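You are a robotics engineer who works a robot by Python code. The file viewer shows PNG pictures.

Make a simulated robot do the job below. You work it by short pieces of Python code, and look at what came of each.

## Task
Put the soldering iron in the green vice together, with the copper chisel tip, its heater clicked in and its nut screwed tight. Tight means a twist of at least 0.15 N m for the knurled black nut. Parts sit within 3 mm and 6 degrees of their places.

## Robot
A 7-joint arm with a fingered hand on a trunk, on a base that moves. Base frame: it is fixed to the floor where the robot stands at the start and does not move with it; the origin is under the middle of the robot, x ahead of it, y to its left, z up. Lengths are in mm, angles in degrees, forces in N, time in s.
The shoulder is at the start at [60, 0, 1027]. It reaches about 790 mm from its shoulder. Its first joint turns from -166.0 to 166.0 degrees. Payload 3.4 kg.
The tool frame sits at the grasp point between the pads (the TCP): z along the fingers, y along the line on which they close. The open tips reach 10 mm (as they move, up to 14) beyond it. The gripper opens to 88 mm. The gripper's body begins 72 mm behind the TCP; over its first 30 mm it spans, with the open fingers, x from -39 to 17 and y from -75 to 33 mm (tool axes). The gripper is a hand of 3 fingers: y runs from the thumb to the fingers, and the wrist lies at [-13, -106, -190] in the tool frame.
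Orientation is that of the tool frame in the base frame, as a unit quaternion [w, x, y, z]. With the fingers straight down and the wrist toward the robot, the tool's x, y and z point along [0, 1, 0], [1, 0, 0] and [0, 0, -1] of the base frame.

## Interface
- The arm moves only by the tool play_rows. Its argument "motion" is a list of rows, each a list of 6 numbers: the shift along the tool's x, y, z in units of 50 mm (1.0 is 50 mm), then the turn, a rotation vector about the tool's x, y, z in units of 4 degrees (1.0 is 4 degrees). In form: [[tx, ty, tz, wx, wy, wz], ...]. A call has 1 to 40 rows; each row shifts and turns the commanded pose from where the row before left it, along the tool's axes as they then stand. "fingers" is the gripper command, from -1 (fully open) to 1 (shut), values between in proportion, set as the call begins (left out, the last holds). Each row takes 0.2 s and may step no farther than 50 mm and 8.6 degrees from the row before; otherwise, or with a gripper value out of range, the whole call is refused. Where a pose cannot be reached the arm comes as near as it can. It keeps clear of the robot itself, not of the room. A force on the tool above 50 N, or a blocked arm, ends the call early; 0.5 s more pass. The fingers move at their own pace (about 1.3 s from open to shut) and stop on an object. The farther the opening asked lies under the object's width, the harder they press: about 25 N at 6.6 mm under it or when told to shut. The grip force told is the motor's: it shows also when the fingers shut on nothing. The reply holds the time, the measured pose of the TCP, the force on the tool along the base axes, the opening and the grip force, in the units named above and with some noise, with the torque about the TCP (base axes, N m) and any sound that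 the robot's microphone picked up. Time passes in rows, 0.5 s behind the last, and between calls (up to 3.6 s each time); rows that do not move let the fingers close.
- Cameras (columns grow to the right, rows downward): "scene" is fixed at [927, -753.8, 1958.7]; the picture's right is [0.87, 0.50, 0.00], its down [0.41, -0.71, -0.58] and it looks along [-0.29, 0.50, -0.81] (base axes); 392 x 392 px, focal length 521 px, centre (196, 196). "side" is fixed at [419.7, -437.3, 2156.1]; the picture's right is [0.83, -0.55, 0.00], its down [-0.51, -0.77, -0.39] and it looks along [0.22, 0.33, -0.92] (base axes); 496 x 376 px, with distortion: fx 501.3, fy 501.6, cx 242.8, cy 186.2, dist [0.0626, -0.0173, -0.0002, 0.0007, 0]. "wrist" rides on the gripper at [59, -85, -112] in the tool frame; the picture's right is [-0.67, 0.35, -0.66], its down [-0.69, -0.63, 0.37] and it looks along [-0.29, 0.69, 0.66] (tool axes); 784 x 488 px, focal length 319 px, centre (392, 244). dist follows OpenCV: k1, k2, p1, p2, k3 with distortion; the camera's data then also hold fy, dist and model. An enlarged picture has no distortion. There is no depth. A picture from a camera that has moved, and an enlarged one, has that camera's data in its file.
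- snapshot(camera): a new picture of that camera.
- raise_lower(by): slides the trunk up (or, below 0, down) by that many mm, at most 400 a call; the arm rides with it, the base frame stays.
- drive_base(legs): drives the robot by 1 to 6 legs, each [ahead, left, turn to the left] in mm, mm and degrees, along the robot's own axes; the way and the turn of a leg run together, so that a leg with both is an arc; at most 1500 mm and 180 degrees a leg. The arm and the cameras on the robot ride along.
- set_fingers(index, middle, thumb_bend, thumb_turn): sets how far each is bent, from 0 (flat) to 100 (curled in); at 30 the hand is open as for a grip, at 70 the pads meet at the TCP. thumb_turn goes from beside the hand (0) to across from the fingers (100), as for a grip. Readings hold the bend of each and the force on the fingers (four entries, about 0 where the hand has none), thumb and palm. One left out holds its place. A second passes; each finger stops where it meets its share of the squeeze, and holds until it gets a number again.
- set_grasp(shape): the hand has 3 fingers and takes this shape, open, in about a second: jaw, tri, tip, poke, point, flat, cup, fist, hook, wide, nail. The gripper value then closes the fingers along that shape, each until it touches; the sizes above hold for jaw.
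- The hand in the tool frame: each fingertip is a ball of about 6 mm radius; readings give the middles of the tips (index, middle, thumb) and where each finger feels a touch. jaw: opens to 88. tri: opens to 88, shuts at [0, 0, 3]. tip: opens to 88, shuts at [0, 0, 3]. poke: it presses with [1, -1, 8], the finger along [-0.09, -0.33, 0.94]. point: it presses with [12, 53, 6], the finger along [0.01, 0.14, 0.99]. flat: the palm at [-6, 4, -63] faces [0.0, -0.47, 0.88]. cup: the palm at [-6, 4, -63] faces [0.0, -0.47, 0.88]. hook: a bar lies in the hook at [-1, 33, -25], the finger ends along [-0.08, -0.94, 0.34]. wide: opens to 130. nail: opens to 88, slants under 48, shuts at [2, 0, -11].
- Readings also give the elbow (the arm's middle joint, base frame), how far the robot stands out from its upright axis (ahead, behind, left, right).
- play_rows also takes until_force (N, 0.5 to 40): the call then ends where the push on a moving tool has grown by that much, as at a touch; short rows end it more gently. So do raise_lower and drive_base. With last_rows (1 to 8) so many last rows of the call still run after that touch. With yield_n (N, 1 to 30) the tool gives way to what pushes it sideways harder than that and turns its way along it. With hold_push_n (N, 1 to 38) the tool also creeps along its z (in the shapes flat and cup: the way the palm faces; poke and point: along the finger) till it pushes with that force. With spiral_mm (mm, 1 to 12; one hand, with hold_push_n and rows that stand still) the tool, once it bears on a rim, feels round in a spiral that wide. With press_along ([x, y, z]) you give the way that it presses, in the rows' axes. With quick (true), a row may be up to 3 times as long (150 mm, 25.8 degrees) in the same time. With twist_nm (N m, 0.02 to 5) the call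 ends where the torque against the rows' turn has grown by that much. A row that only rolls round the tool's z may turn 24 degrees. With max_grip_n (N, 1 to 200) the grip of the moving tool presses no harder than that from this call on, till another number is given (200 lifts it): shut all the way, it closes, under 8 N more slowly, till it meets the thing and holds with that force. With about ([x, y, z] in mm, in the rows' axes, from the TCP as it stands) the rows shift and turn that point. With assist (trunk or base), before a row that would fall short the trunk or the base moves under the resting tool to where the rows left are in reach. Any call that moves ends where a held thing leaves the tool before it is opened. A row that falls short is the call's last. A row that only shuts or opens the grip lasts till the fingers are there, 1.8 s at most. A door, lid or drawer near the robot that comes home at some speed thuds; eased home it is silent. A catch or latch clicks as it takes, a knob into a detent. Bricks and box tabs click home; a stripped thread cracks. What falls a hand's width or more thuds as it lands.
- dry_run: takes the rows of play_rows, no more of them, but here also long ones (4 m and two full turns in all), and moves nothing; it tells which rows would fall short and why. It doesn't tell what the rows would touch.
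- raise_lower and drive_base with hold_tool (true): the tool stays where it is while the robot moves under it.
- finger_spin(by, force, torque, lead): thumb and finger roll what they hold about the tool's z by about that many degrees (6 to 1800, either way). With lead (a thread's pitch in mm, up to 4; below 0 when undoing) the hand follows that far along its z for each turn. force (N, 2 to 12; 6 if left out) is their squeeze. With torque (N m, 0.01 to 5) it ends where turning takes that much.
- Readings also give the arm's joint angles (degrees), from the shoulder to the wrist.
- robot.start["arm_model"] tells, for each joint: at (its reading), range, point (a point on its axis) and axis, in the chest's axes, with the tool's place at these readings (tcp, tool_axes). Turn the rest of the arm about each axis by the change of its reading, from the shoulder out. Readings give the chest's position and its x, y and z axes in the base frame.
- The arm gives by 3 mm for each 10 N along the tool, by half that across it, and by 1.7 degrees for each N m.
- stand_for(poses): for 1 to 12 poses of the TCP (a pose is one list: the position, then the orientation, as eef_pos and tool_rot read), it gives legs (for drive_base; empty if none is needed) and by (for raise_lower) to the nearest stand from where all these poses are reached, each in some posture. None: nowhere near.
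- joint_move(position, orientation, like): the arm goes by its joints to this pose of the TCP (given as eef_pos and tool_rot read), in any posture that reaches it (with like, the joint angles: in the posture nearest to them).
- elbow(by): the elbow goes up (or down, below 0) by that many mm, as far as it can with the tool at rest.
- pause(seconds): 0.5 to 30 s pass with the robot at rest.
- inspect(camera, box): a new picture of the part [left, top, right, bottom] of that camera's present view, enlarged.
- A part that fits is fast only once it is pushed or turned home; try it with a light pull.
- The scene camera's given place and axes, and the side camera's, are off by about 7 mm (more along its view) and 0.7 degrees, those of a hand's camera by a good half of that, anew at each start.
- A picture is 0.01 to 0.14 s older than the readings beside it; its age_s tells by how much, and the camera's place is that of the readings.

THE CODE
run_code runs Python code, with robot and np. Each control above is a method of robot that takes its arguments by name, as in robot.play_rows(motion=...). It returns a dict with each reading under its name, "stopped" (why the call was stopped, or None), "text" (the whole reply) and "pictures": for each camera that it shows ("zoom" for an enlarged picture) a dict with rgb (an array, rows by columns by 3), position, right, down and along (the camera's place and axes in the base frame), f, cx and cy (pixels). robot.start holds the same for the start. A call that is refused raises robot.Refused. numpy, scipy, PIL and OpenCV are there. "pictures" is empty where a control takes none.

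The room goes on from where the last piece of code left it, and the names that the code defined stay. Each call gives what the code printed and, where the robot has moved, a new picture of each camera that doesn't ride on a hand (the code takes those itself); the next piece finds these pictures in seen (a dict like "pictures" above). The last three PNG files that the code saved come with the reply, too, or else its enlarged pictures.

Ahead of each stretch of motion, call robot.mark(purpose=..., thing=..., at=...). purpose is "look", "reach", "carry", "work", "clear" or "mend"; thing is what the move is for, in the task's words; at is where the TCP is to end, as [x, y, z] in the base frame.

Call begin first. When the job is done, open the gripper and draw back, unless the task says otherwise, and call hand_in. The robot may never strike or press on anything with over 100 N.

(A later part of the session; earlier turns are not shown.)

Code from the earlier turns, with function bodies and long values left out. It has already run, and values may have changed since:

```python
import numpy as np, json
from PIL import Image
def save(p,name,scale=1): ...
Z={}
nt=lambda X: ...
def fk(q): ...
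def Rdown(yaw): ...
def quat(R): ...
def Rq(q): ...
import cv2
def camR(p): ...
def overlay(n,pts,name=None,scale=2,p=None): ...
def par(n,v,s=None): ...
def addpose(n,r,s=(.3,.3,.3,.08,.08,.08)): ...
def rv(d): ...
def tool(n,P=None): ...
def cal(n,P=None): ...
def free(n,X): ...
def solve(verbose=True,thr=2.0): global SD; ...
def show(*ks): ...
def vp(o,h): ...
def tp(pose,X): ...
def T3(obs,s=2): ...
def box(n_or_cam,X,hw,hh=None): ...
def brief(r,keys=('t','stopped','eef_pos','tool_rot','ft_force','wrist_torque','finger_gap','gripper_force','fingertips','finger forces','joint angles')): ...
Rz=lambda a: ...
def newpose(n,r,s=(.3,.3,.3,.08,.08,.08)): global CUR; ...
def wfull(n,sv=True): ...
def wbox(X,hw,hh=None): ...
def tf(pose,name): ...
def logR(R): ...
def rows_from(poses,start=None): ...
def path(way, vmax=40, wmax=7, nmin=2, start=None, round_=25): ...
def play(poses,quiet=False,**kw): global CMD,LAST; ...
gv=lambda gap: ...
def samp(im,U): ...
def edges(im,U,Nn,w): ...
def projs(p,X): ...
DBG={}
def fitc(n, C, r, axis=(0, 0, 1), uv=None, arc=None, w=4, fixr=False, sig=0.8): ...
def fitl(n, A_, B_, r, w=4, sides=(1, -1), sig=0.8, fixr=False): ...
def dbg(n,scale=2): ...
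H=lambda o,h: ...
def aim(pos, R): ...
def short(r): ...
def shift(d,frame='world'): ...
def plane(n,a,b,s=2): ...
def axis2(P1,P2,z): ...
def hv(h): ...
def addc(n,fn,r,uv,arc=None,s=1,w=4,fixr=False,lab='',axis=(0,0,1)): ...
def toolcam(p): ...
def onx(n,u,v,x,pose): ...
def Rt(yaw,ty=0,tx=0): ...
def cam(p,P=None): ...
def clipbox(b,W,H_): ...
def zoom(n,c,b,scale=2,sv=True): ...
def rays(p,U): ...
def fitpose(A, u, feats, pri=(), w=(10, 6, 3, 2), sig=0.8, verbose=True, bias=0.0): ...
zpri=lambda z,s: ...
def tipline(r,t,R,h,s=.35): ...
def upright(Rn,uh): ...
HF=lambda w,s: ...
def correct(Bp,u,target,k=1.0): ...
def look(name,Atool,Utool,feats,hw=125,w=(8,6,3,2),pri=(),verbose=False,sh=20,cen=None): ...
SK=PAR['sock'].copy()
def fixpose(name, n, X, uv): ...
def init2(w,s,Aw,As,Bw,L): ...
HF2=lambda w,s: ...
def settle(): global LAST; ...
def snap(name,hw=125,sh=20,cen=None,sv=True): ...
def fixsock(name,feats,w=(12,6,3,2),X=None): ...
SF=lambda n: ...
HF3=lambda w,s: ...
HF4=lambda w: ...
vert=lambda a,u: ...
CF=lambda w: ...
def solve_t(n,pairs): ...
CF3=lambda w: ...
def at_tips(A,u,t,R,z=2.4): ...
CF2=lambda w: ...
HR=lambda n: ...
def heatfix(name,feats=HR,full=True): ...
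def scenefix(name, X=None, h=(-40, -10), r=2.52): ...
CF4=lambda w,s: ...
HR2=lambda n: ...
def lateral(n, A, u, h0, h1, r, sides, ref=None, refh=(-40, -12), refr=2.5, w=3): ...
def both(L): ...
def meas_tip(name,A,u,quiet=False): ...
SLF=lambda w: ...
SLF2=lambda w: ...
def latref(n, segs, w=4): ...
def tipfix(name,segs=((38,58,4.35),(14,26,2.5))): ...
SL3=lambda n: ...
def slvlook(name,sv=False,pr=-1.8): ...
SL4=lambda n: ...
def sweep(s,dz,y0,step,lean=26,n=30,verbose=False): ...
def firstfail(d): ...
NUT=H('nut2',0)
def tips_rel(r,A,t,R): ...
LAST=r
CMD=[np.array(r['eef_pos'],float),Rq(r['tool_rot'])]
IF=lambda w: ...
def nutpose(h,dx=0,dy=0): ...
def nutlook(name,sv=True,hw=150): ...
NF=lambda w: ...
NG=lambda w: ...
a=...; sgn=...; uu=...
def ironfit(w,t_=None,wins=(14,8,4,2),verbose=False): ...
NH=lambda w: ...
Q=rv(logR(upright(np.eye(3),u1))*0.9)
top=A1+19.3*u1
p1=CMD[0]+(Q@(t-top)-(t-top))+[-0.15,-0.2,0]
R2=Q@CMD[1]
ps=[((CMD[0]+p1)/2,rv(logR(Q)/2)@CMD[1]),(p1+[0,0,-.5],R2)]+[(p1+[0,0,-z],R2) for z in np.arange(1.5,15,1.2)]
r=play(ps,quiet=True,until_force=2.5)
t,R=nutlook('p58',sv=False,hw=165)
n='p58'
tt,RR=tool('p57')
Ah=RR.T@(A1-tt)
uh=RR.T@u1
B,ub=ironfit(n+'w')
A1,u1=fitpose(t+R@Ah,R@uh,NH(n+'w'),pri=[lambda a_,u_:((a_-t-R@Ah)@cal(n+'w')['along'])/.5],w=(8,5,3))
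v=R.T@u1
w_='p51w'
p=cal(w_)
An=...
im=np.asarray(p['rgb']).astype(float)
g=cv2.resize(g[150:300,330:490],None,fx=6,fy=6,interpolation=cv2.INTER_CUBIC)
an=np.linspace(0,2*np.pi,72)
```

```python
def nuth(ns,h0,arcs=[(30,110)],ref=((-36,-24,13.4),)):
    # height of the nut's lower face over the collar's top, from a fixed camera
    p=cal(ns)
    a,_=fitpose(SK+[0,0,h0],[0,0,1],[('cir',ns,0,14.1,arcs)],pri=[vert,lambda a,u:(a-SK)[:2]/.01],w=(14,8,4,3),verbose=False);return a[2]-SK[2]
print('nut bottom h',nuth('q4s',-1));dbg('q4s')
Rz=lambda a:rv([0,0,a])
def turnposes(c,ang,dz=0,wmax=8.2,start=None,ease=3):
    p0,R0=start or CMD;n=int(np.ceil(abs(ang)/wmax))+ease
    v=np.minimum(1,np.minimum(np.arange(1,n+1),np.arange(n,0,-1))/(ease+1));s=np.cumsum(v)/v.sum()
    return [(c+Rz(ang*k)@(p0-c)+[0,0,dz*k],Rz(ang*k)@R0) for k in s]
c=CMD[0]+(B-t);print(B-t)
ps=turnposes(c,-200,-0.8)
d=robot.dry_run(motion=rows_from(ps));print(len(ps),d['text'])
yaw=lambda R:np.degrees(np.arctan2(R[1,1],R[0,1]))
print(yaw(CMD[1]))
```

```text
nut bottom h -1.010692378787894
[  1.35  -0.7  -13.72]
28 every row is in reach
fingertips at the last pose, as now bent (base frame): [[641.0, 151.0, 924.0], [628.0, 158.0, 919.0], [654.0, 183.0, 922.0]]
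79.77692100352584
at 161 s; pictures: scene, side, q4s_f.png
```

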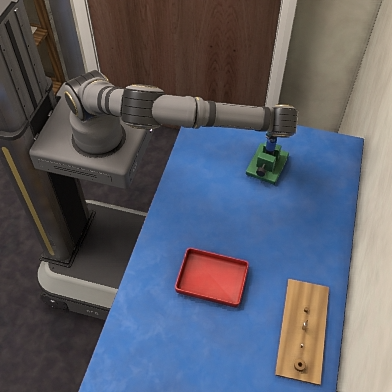

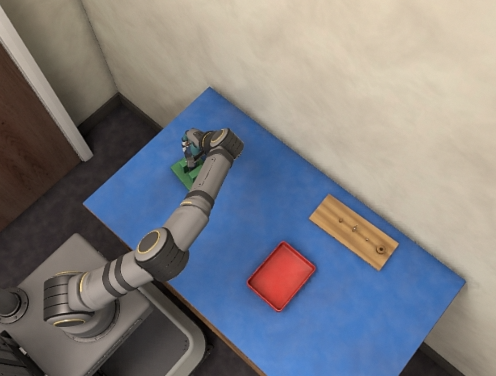

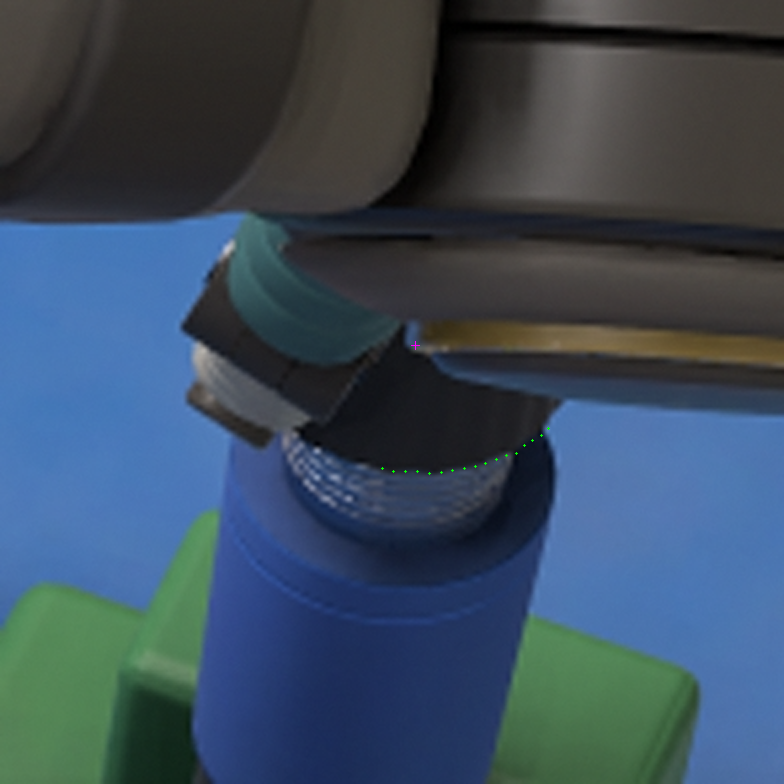

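```python
c=CMD[0]+np.array([1.2,-0.45,-13.7])
ps=turnposes(c,-200,-0.8);robot.mark(purpose='work',thing='knurled black nut',at=[float(x) for x in ps[-1][0]])
down=[float(x) for x in CMD[1].T@[0,0,-1]]
r=play(ps,quiet=True,max_grip_n=8,hold_push_n=2.5,press_along=down,twist_nm=0.15);short(r);print(yaw(Rq(r['tool_rot'])),r['joint angles'])
t,R=nutlook('p59',hw=165)
```

```text
err to aim [-0.77 -0.82 -6.8 ] [-0.15 -0.44  0.01]
t=167.3; eef_pos=[642.1, 167.9, 918.2]; ft_force=[-0.4, -0.1, 2.2]; wrist_torque=[-0.01, 0.01, 0.02]; finger_gap=20.8; gripper_force=8.0; fingertips=[[5.2, 14.9, 3.3], [-9.4, 16.9, 3.0], [1.1, -18.3, 2.8]]; finger forces=[3.8, 4.7, 0.0, 0.0, 8.2, 0.1]; bend=[62.0, 62.0, 60.0, 100.0] | stopped: None
   > touch: [[4.1, 11.0, 3.4], [-8.0, 11.5, 2.6], [-1.0, -14.5, 2.0]]
-120.20969007032394 [-46.5, 62.0, -48.6, 54.2, 6.8, 99.2, 150.4]
at 167 s; pictures: scene, side, p59w.png, p59s.png, p59d.png
```

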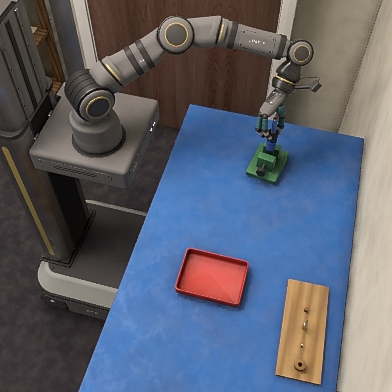

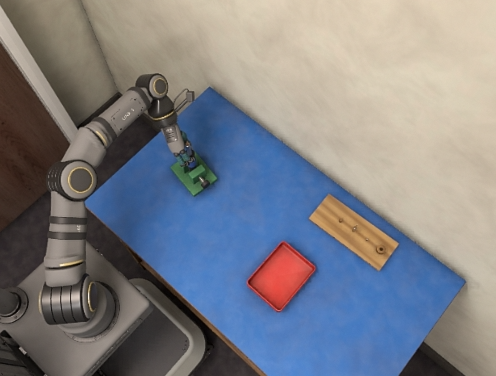

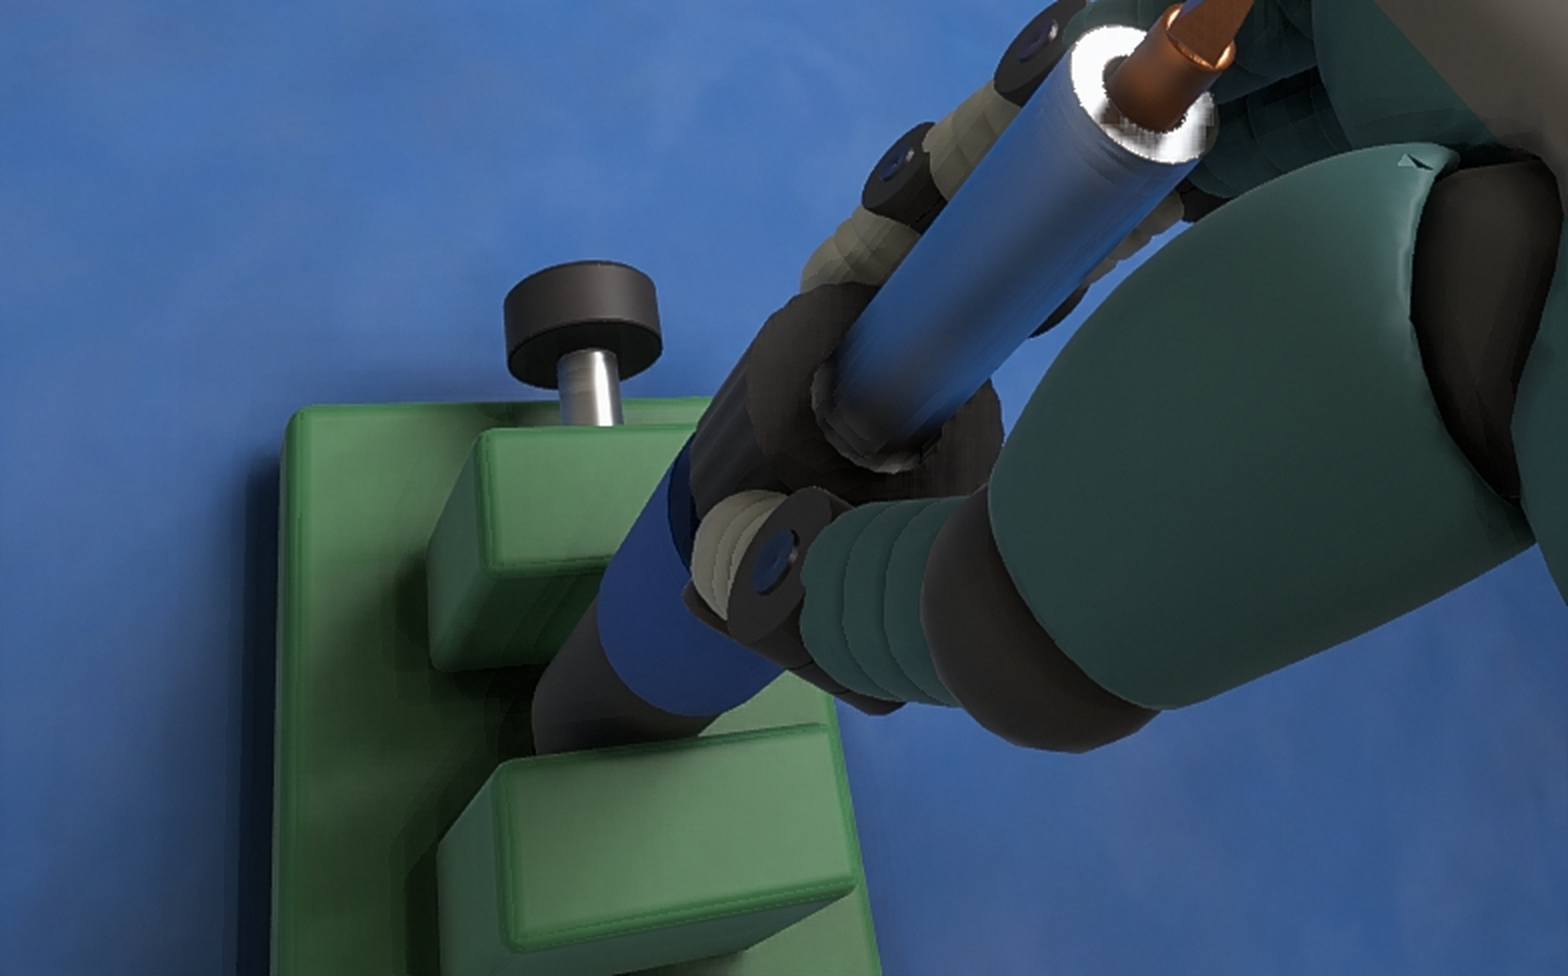

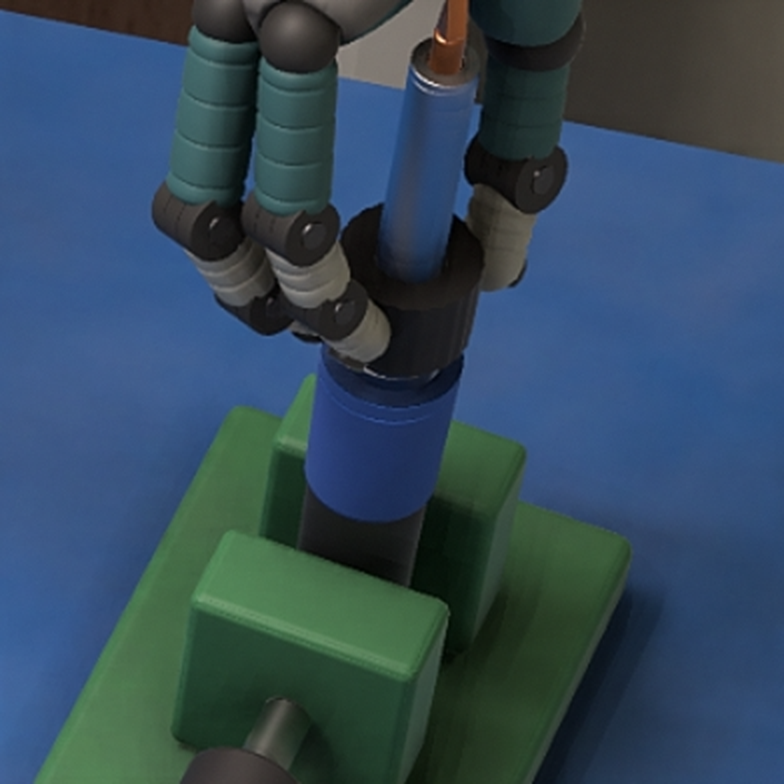

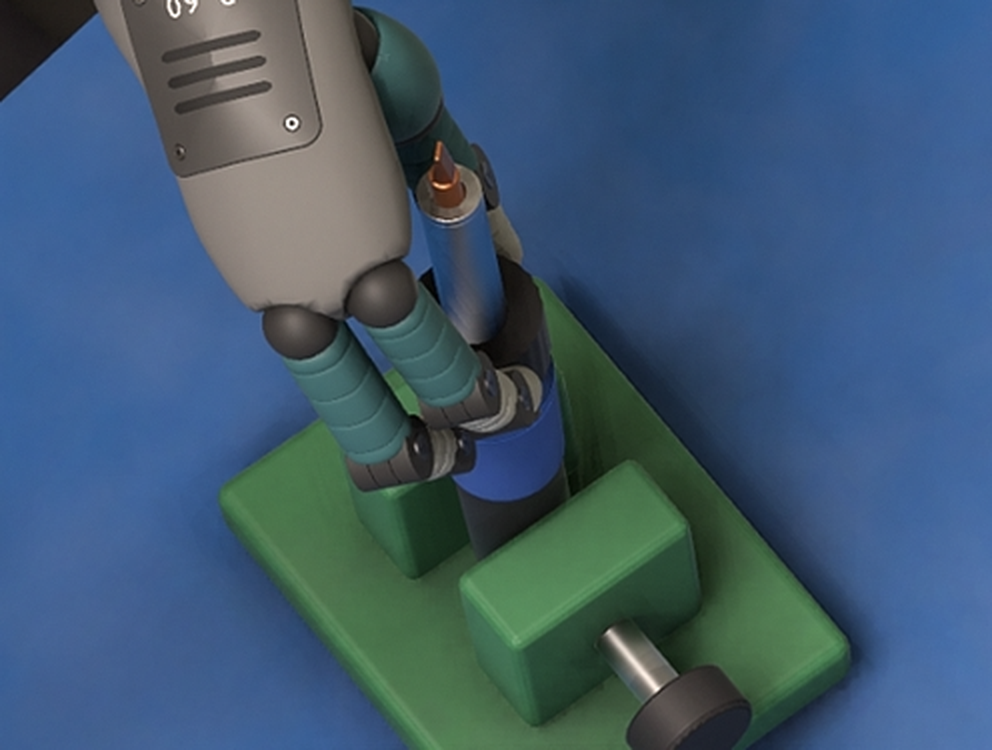

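```python
def nutheight(tag,h0,sv=False):
    ns=tag+'n';zoom(ns,'scene',box('scene',SK+[0,0,0],11),sv=False)
    # handle outline gives the picture's offset, the nut's rims its height
    a,_=fitpose(SK+[0,0,h0],[0,0,1],[('cir',ns,0,14.1,[(25,85)]),('cir',ns,19.3,14.1,[(325,355)])],pri=[vert,lambda a,u:(a-SK)[:2]/.01],w=(12,8,4,3),verbose=False)
    if sv: dbg(ns)
    else: DBG.pop(ns,None)
    return a[2]-SK[2]
hn=nutheight('p59',-8,True);print('nut bottom h',hn)
B,ub=ironfit('p59w');print('iron',B-SK,ub*57.3,'rel TCP',B-t);dbg('p59w')
```

```text
nut bottom h -7.496096940008329
iron [3.34 3.29 4.46] [ 0.98  0.09 57.29] rel TCP [ 2.22  5.78 -2.01]
at 167 s; pictures: p59n_f.png, p59w_f.png
```

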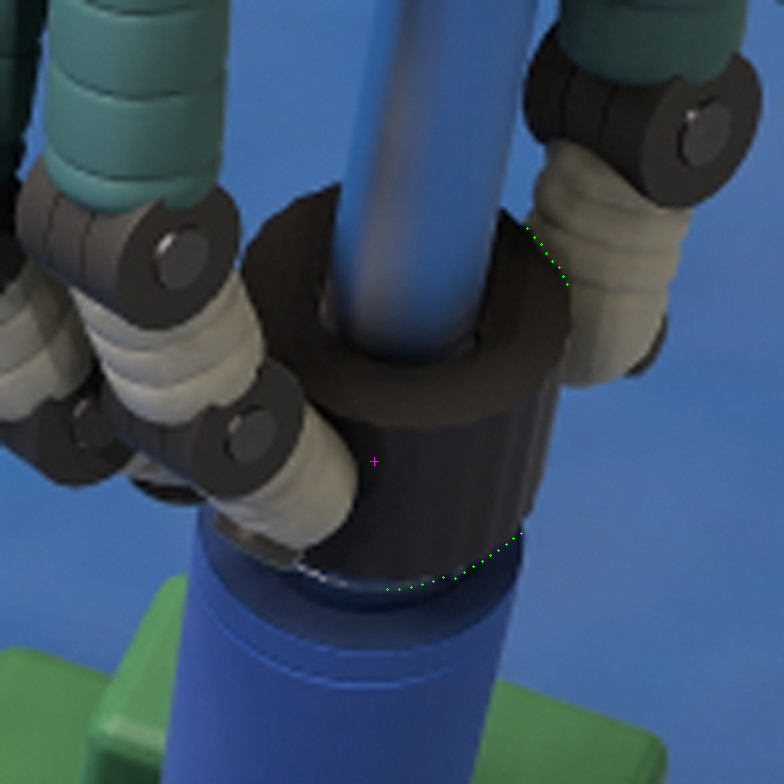

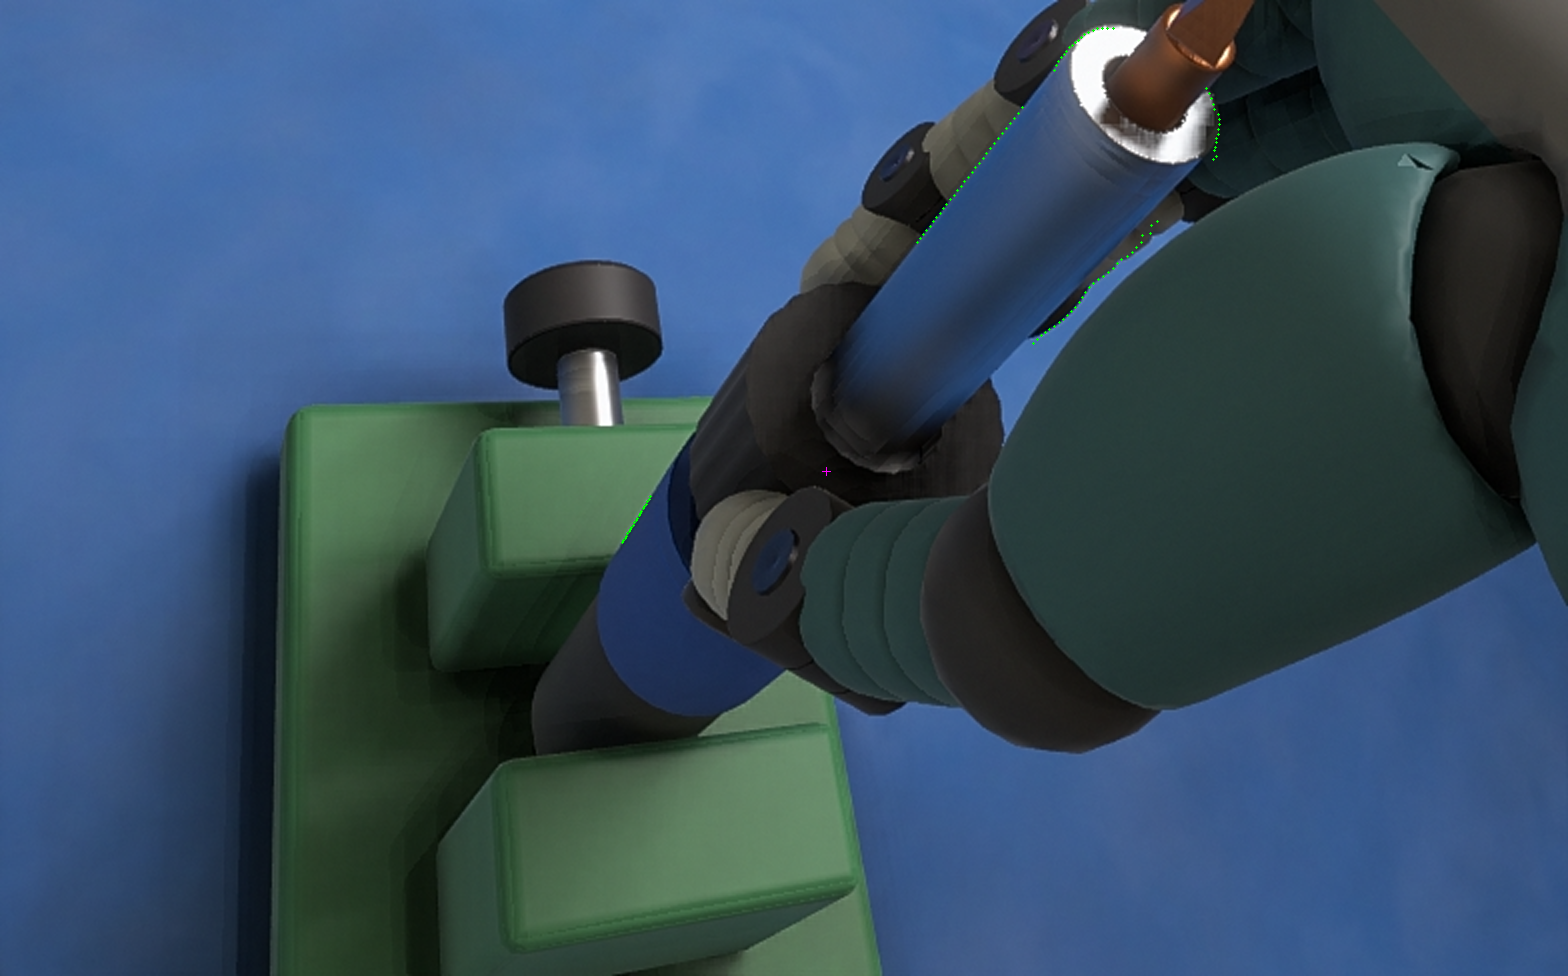

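```python
def hv(y): 
    a=np.radians(y);return np.array([-np.sin(a),np.cos(a),0]),np.array([np.cos(a),np.sin(a),0])
def ring(C,y,lean,z,ax,ay,tx=0):
    xh,yh=hv(y);p=np.array([C[0],C[1],z])-ax*xh-ay*yh;return (p,Rt(y,lean,tx))
def decomp(R):
    y=yaw(R);M=Rdown(y).T@R;return y,logR(M)
y0,lg=decomp(CMD[1]);print(y0,lg)
xh,yh=hv(y0);C=CMD[0]+(-1.26)*xh+(-0.24)*yh;print(C)
def swing(C,y1,z1,lean1=24,ax1=-0.5,ay1=-0.5,wmax=8.3,ease=2,lead=0.35):
    # from CMD round the axis C to yaw y1; lean and offsets blend in over the first part
    p0,R0=CMD;y0=yaw(R0);ang=y1-y0
    if y0>150: ang+=360
    pe,Re=ring(C,y0,lean1,p0[2],ax1,ay1);lr=logR(Re@R0.T)
    n=int(np.ceil(abs(ang)/wmax))+ease;v=np.minimum(1,np.minimum(np.arange(1,n+1),np.arange(n,0,-1))/(ease+1));s=np.cumsum(v)/v.sum();out=[]
    Cz=np.array([C[0],C[1],0])
    for k in s:
        b=min(1,k/lead);p=p0+(pe-p0)*b;R_=rv(lr*b)@R0
        out.append((Cz+Rz(ang*k)@(p-Cz)+[0,0,(z1-p0[2])*k],Rz(ang*k)@R_))
    return out
ps=[CMD]+swing(C,95,CMD[0][2]+1.0)
d=robot.dry_run(motion=rows_from(ps));print(len(ps),d['text'],max(np.linalg.norm(x[3:])*4 for x in rows_from(ps)))
if not d.get('would fall short'):
    robot.mark(purpose='reach',thing='knurled black nut',at=[float(x) for x in ps[-1][0]])
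    r=play(ps,quiet=True,fingers=gv(40));short(r);print(r['joint angles'])
    t,R=nutlook('p60',hw=165)
```

```text
-120.20969007032394 [ 0.2  19.75  0.03]
[641.13 168.74 918.2 ]
29 every row is in reach
fingertips at the last pose, as now bent (base frame): [[634.0, 183.0, 917.0], [647.0, 185.0, 911.0], [641.0, 151.0, 915.0]] 8.28965456458374
  err to aim [ 0.91  1.2  -0.8 ] [0.28 0.27 0.21]
t=174.8; eef_pos=[641.5, 170.4, 918.4]; ft_force=[0.2, -1.5, 0.2]; wrist_torque=[0.04, 0.01, -0.01]; finger_gap=39.1; gripper_force=0.1; fingertips=[[4.8, 25.5, 3.4], [-8.3, 25.9, 2.7], [-0.3, -26.5, 3.6]]; finger forces=[0.1, 0.0, 0.0, 0.0, 0.1, 0.0]; bend=[52.0, 52.0, 52.0, 100.0] | stopped: None
[30.1, 72.3, 70.1, 54.2, -20.4, 85.9, -56.2]
at 175 s; pictures: scene, side, p60w.png, p60s.png, p60d.png
```

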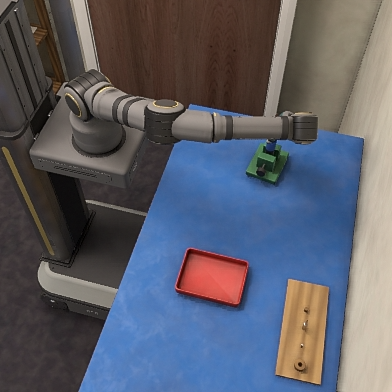

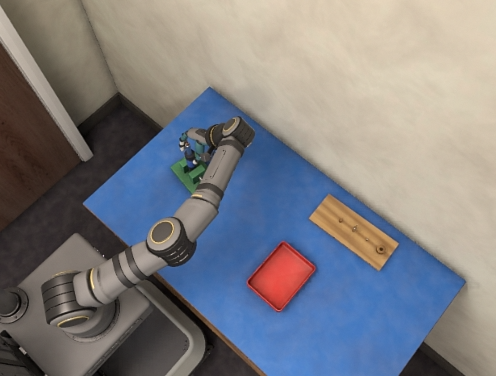

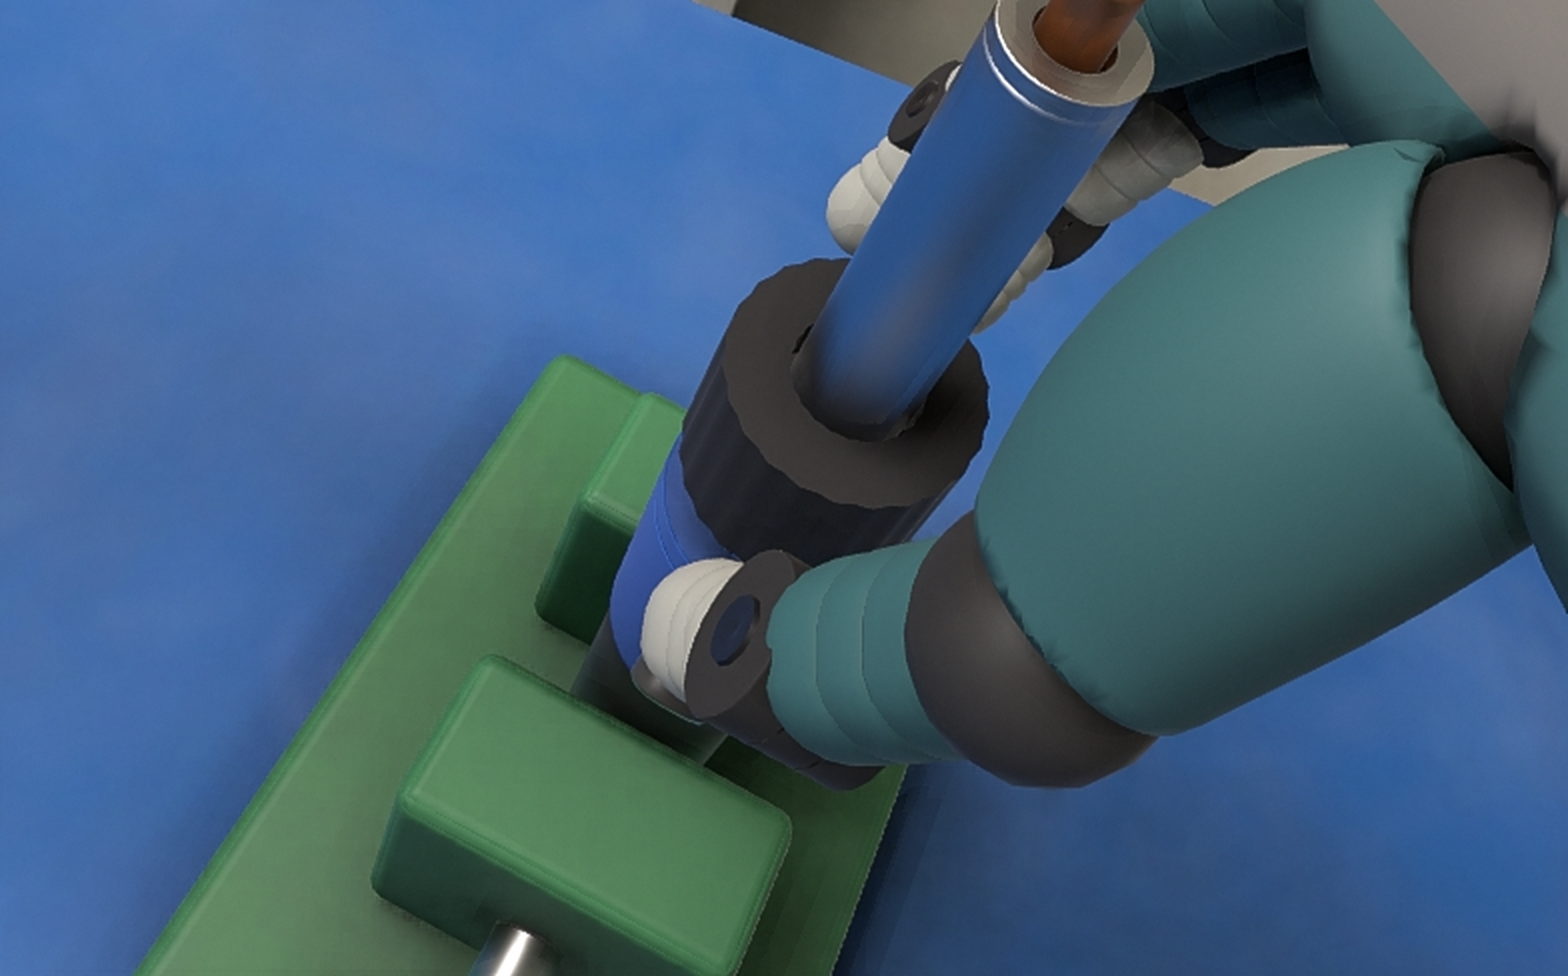

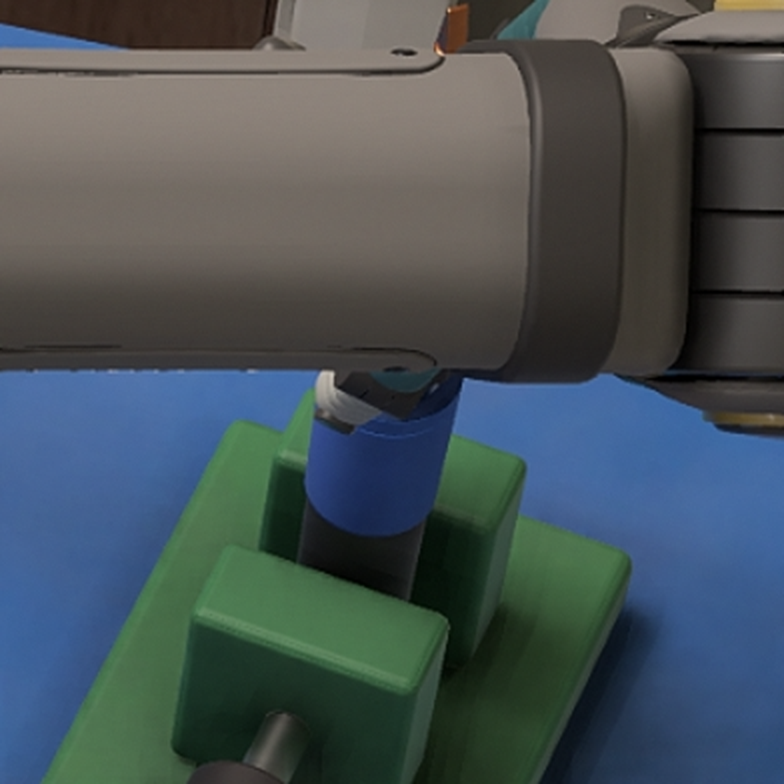

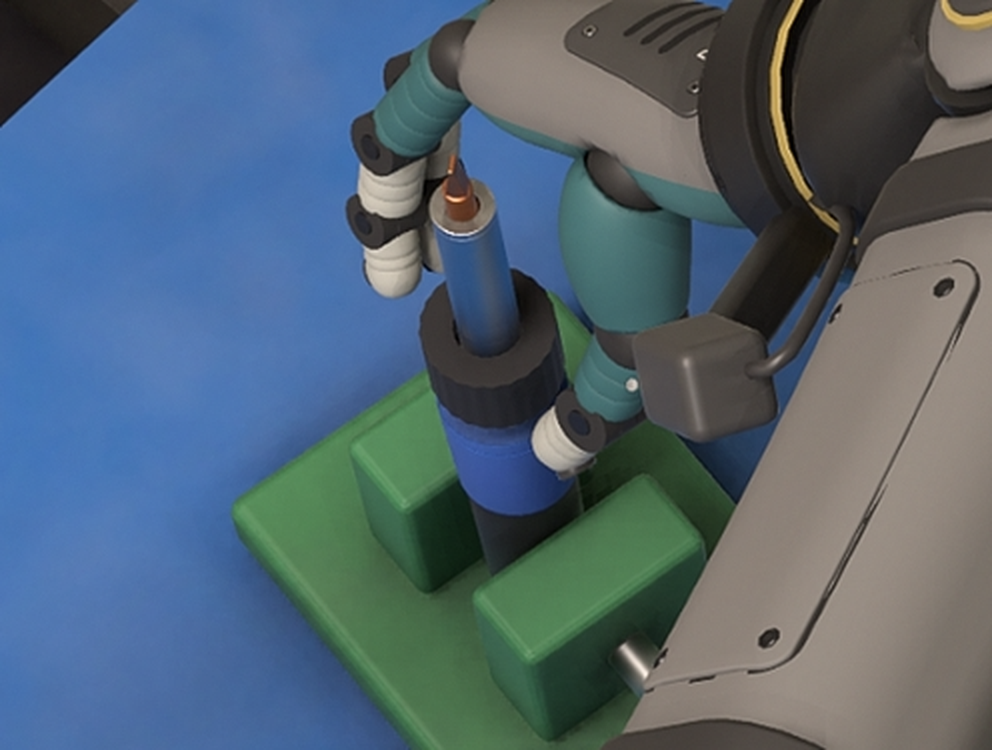

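```python
def nutopen(n,h0,sv=True):
    t,R=tool(n);zoom(n+'v','wrist',wbox(t+[0,0,18],190),sv=False);w=n+'v'
    a0=t+(-0.5)*hv(yaw(R))[0]+(-.5)*hv(yaw(R))[1]+[0,0,-14.5]
    A1,u1=fitpose(a0,[0,0,1],[('cir',w,19.3,14.1,[(195,245),(350,40)]),('cir',w,19.3,14.1,[(70,160)]),('cir',w,0,14.1,[(135,175)])],pri=[lambda a,u:u[:2]/.004],w=(16,10,5,3),verbose=False)
    S1,_=fitpose(A1-[0,0,h0],[0,0,1],[('cir',w,65.3,6.5,[(205,250),(340,30)]),('cyl',w,40,58,6.5,(sgn,))],pri=[vert,lambda a,u:(a-A1)[:2]/.05],w=(14,8,4,2),verbose=False)
    xh,yh=hv(yaw(R));v=A1-t
    print('nut rel TCP: side %.2f along %.2f down %.2f | tilt'%(v@xh,v@yh,v[2]),u1[:2]*57.3,'| bottom h by sleeve top %.2f'%(A1[2]-S1[2]))
    ad,_=fitpose(SK+[0,0,h0],[0,0,1],[('cir',n+'d',0,14.1,[(70,150)]),('cir',n+'d',19.3,14.1,[(170,215),(295,340)])],pri=[vert,lambda a,u:(a-SK)[:2]/.01],w=(12,8,4,3),verbose=False);print('  side camera h %.2f'%(ad[2]-SK[2]))
    if sv: dbg(w);dbg(n+'d')
    else: DBG.clear()
    return v@xh,v@yh,v[2],A1[2]-S1[2]
m=nutopen('p60',-8)
```

```text
nut rel TCP: side -0.39 along 0.97 down -14.34 | tilt [-0.04 -0.11] | bottom h by sleeve top -7.23
  side camera h -6.95
at 175 s; pictures: p60v_f.png, p60d_f.png
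```

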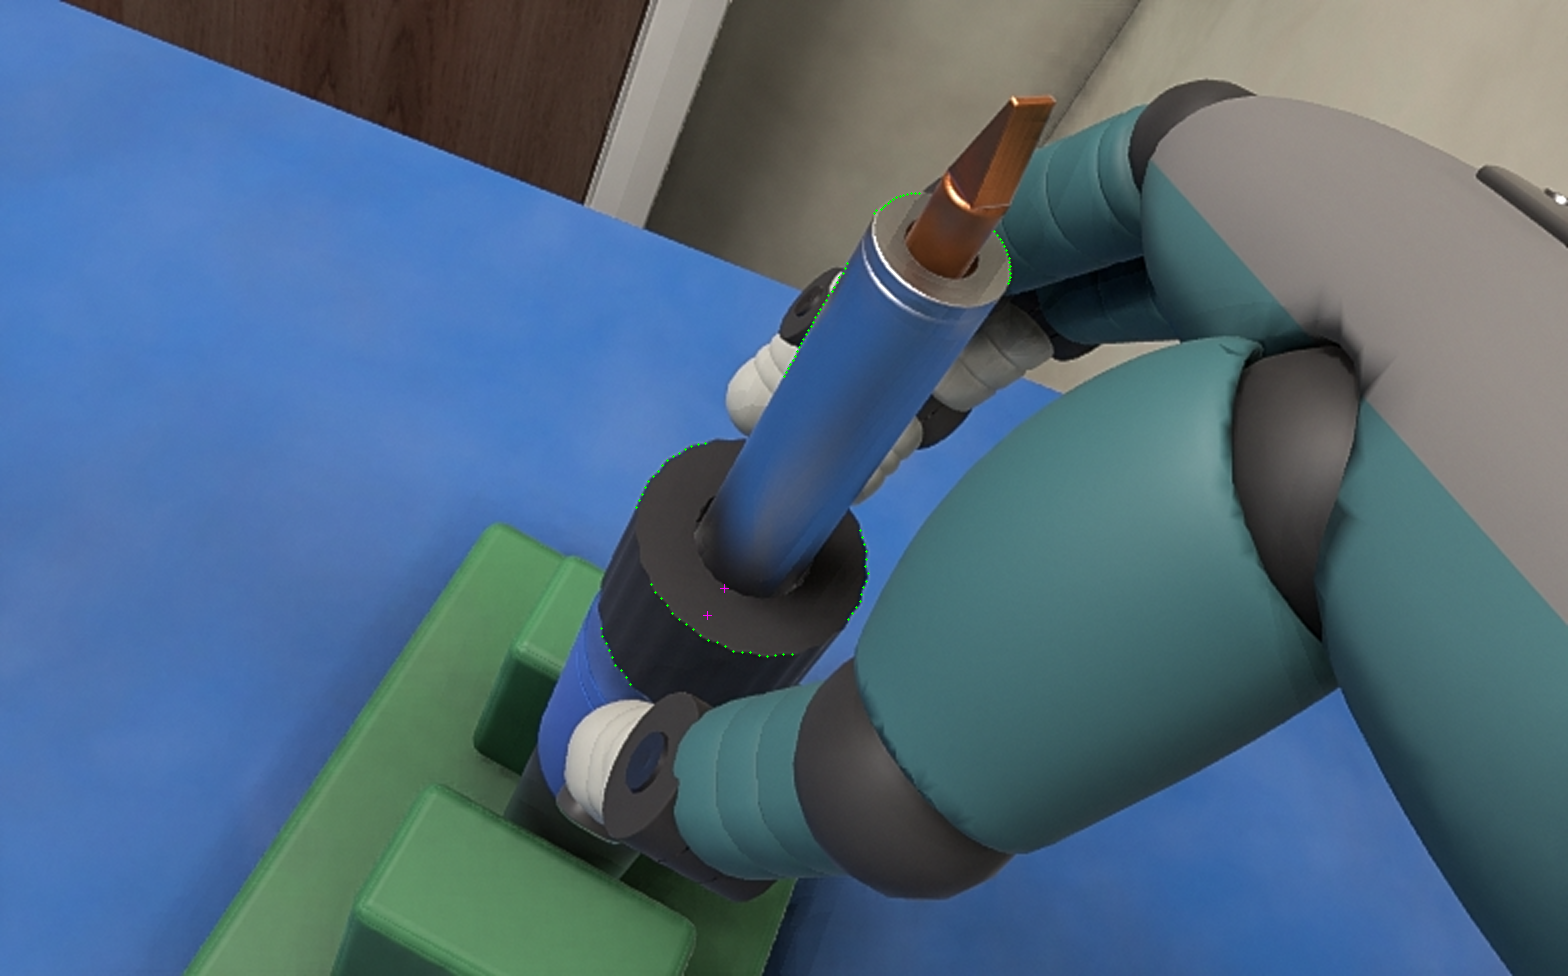

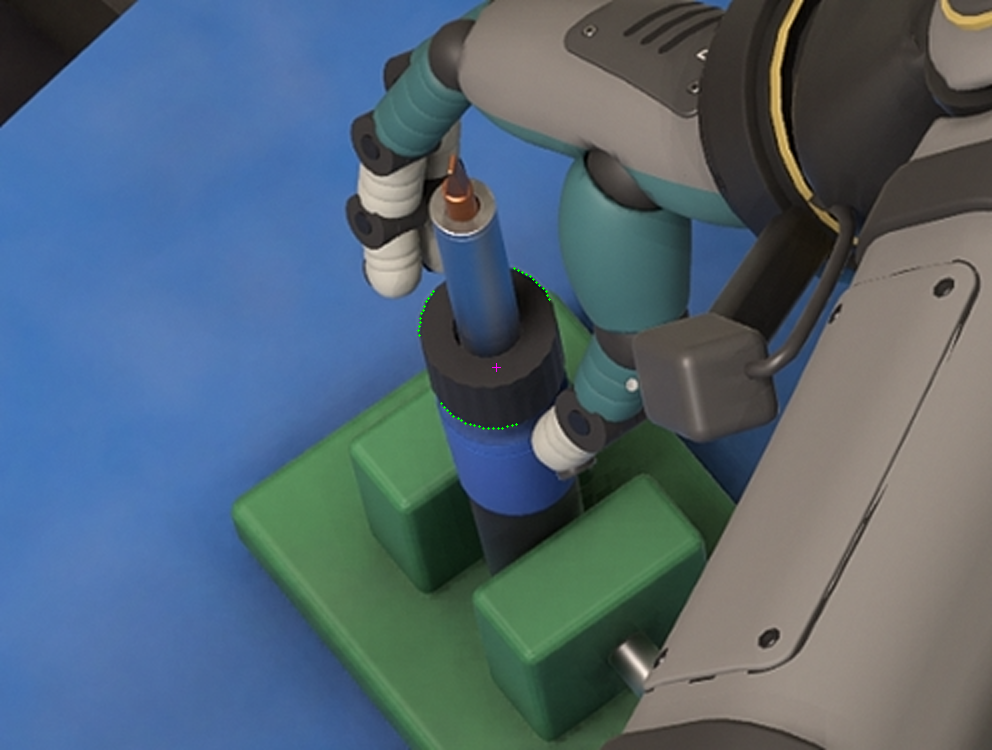

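```python
def regrip(m,grip=8,ax=-0.5,ay=-0.3,k=0.8):
    global C
    xh,yh=hv(yaw(CMD[1]));d=k*((m[0]-ax)*xh+(m[1]-ay)*yh);p1=CMD[0]+d
    C=p1+ax*xh+ay*yh
    robot.mark(purpose='work',thing='knurled black nut',at=[float(x) for x in p1])
    r=play([(p1,CMD[1])]*5,quiet=True,fingers=1,max_grip_n=grip);short(r);return r
def stroke(ang,tw=0.09,push=2.5,wmax=8.2):
    global C
    p0,R0=CMD;cl=R0.T@(C-p0)*1;ps=turnposes(C,ang,ang/360*1.5,wmax=wmax,ease=2)
    r=play(ps,quiet=True,hold_push_n=push,press_along=[float(x) for x in R0.T@[0,0,-1]],twist_nm=tw);short(r)
    C=CMD[0]+CMD[1]@cl;print('yaw',yaw(CMD[1]),r['joint angles']);return r
r=regrip(m,k=1)
r=stroke(-217)
hn=nutheight('p61',-8,True);print('nut bottom h',hn)
```

```text
err to aim [ 0.73  0.45 -1.2 ] [0.25 0.27 0.1 ]
t=176.4; eef_pos=[641.1, 170.9, 918.0]; ft_force=[-1.1, -1.7, -0.3]; wrist_torque=[0.03, 0.01, -0.02]; finger_gap=21.2; gripper_force=8.3; fingertips=[[5.4, 16.0, 3.3], [-9.5, 16.3, 3.1], [0.6, -19.0, 2.9]]; finger forces=[4.3, 1.7, 0.0, 0.0, 7.8, 0.0]; bend=[61.0, 61.0, 60.0, 100.0] | stopped: None
   > mean force: [-0.1, -0.62, 0.19]
   > touch: [[4.7, 12.3, 3.4], [-8.6, 12.5, 3.3], [0.0, -14.6, 2.0]]
  err to aim [ 2.24 -8.28 -3.6 ] [  1.41  -0.22 112.83]
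t=180.0; eef_pos=[643.4, 161.4, 914.7]; ft_force=[-6.6, 6.7, 1.6]; wrist_torque=[-0.06, -0.03, -0.05]; finger_gap=20.8; gripper_force=7.9; fingertips=[[4.3, 14.1, 3.2], [-8.8, 13.7, 1.5], [1.3, -19.9, 2.4]]; finger forces=[3.6, 0.0, 0.1, 0.0, 10.3, 0.0]; bend=[62.0, 64.0, 59.0, 100.0] | stopped: stopped in row 15: the torque grew by the amount asked; the commanded pose is now the measured one
   > touch: [[4.8, 10.7, 2.1], -, [2.9, -15.8, 3.5]]
   > stopped in row 15: the torque grew by the amount asked; the commanded pose is now the measured one
yaw -9.16221019115435 [-13.7, 13.2, -6.1, 120.9, -5.7, 3.4, 46.2]
nut bottom h -8.15010426404217
at 180 s; pictures: scene, side, p61n_f.png
```

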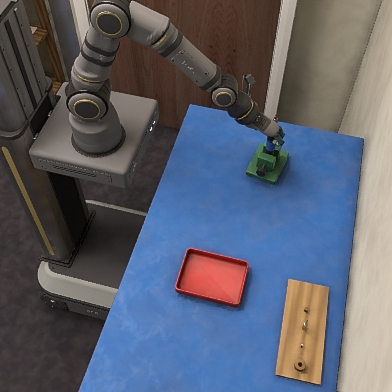

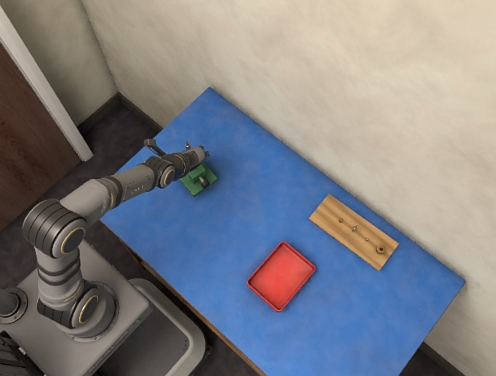

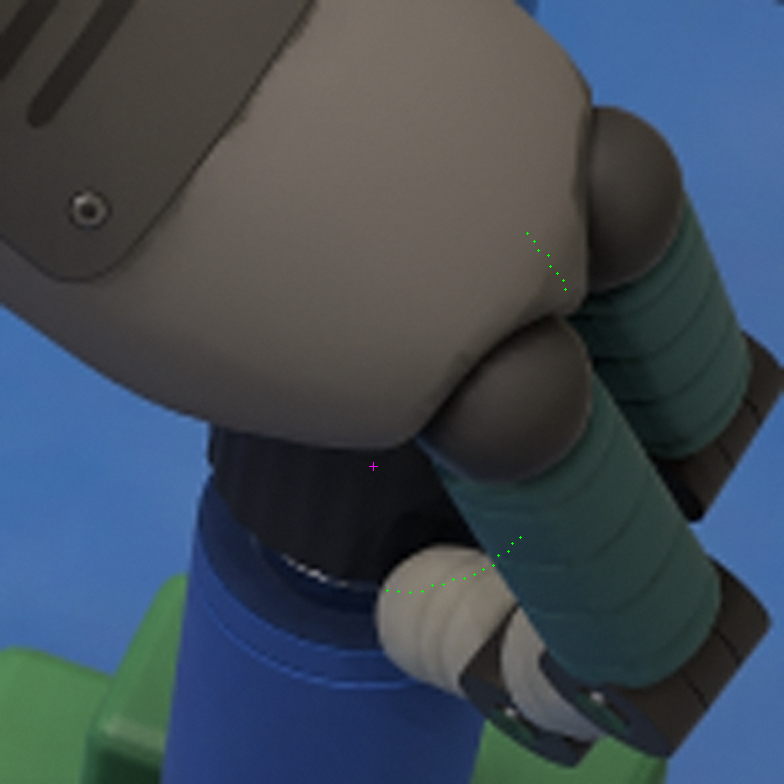

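```python
t,R=nutlook('p61',hw=165);print(LAST['text'])
```

```text
t: 180.0
eef_pos: [643.4, 161.4, 914.7]
tool_rot: [-0.145, 0.745, 0.632, 0.157]
ft_force: [-6.6, 6.7, 1.6]
wrist_torque: [-0.06, -0.03, -0.05]
finger_gap: 20.8
gripper_force: 7.9
shape: jaw
bend: [62.0, 64.0, 59.0, 100.0]
finger forces: [3.6, 0.0, 0.1, 0.0, 10.3, 0.0]
fingertips: [[4.3, 14.1, 3.2], [-8.8, 13.7, 1.5], [1.3, -19.9, 2.4]]
touch: [[4.8, 10.7, 2.1], -, [2.9, -15.8, 3.5]]
joint angles: [-13.7, 13.2, -6.1, 120.9, -5.7, 3.4, 46.2]
elbow: [298.4, -3.1, 1272.8]
joints allow a turn about the tool's z of: [0.0, 0.0]
trunk travel left (down, up): [-502.0, 88.0]
robot x, y, heading: [159.7, -57.3, 14.7]
stands out: [566.0, 269.0, 274.0, 265.0]
chest position: [155.2, -56.6, 1028.8]
chest axes: [[0.9675, 0.2527, 0.0011], [-0.2527, 0.9675, -0.001], [-0.0013, 0.0007, 1.0]]
stopped in row 15: the torque grew by the amount asked; the commanded pose is now the measured one
at 180 s; pictures: p61w.png, p61s.png, p61d.png
```

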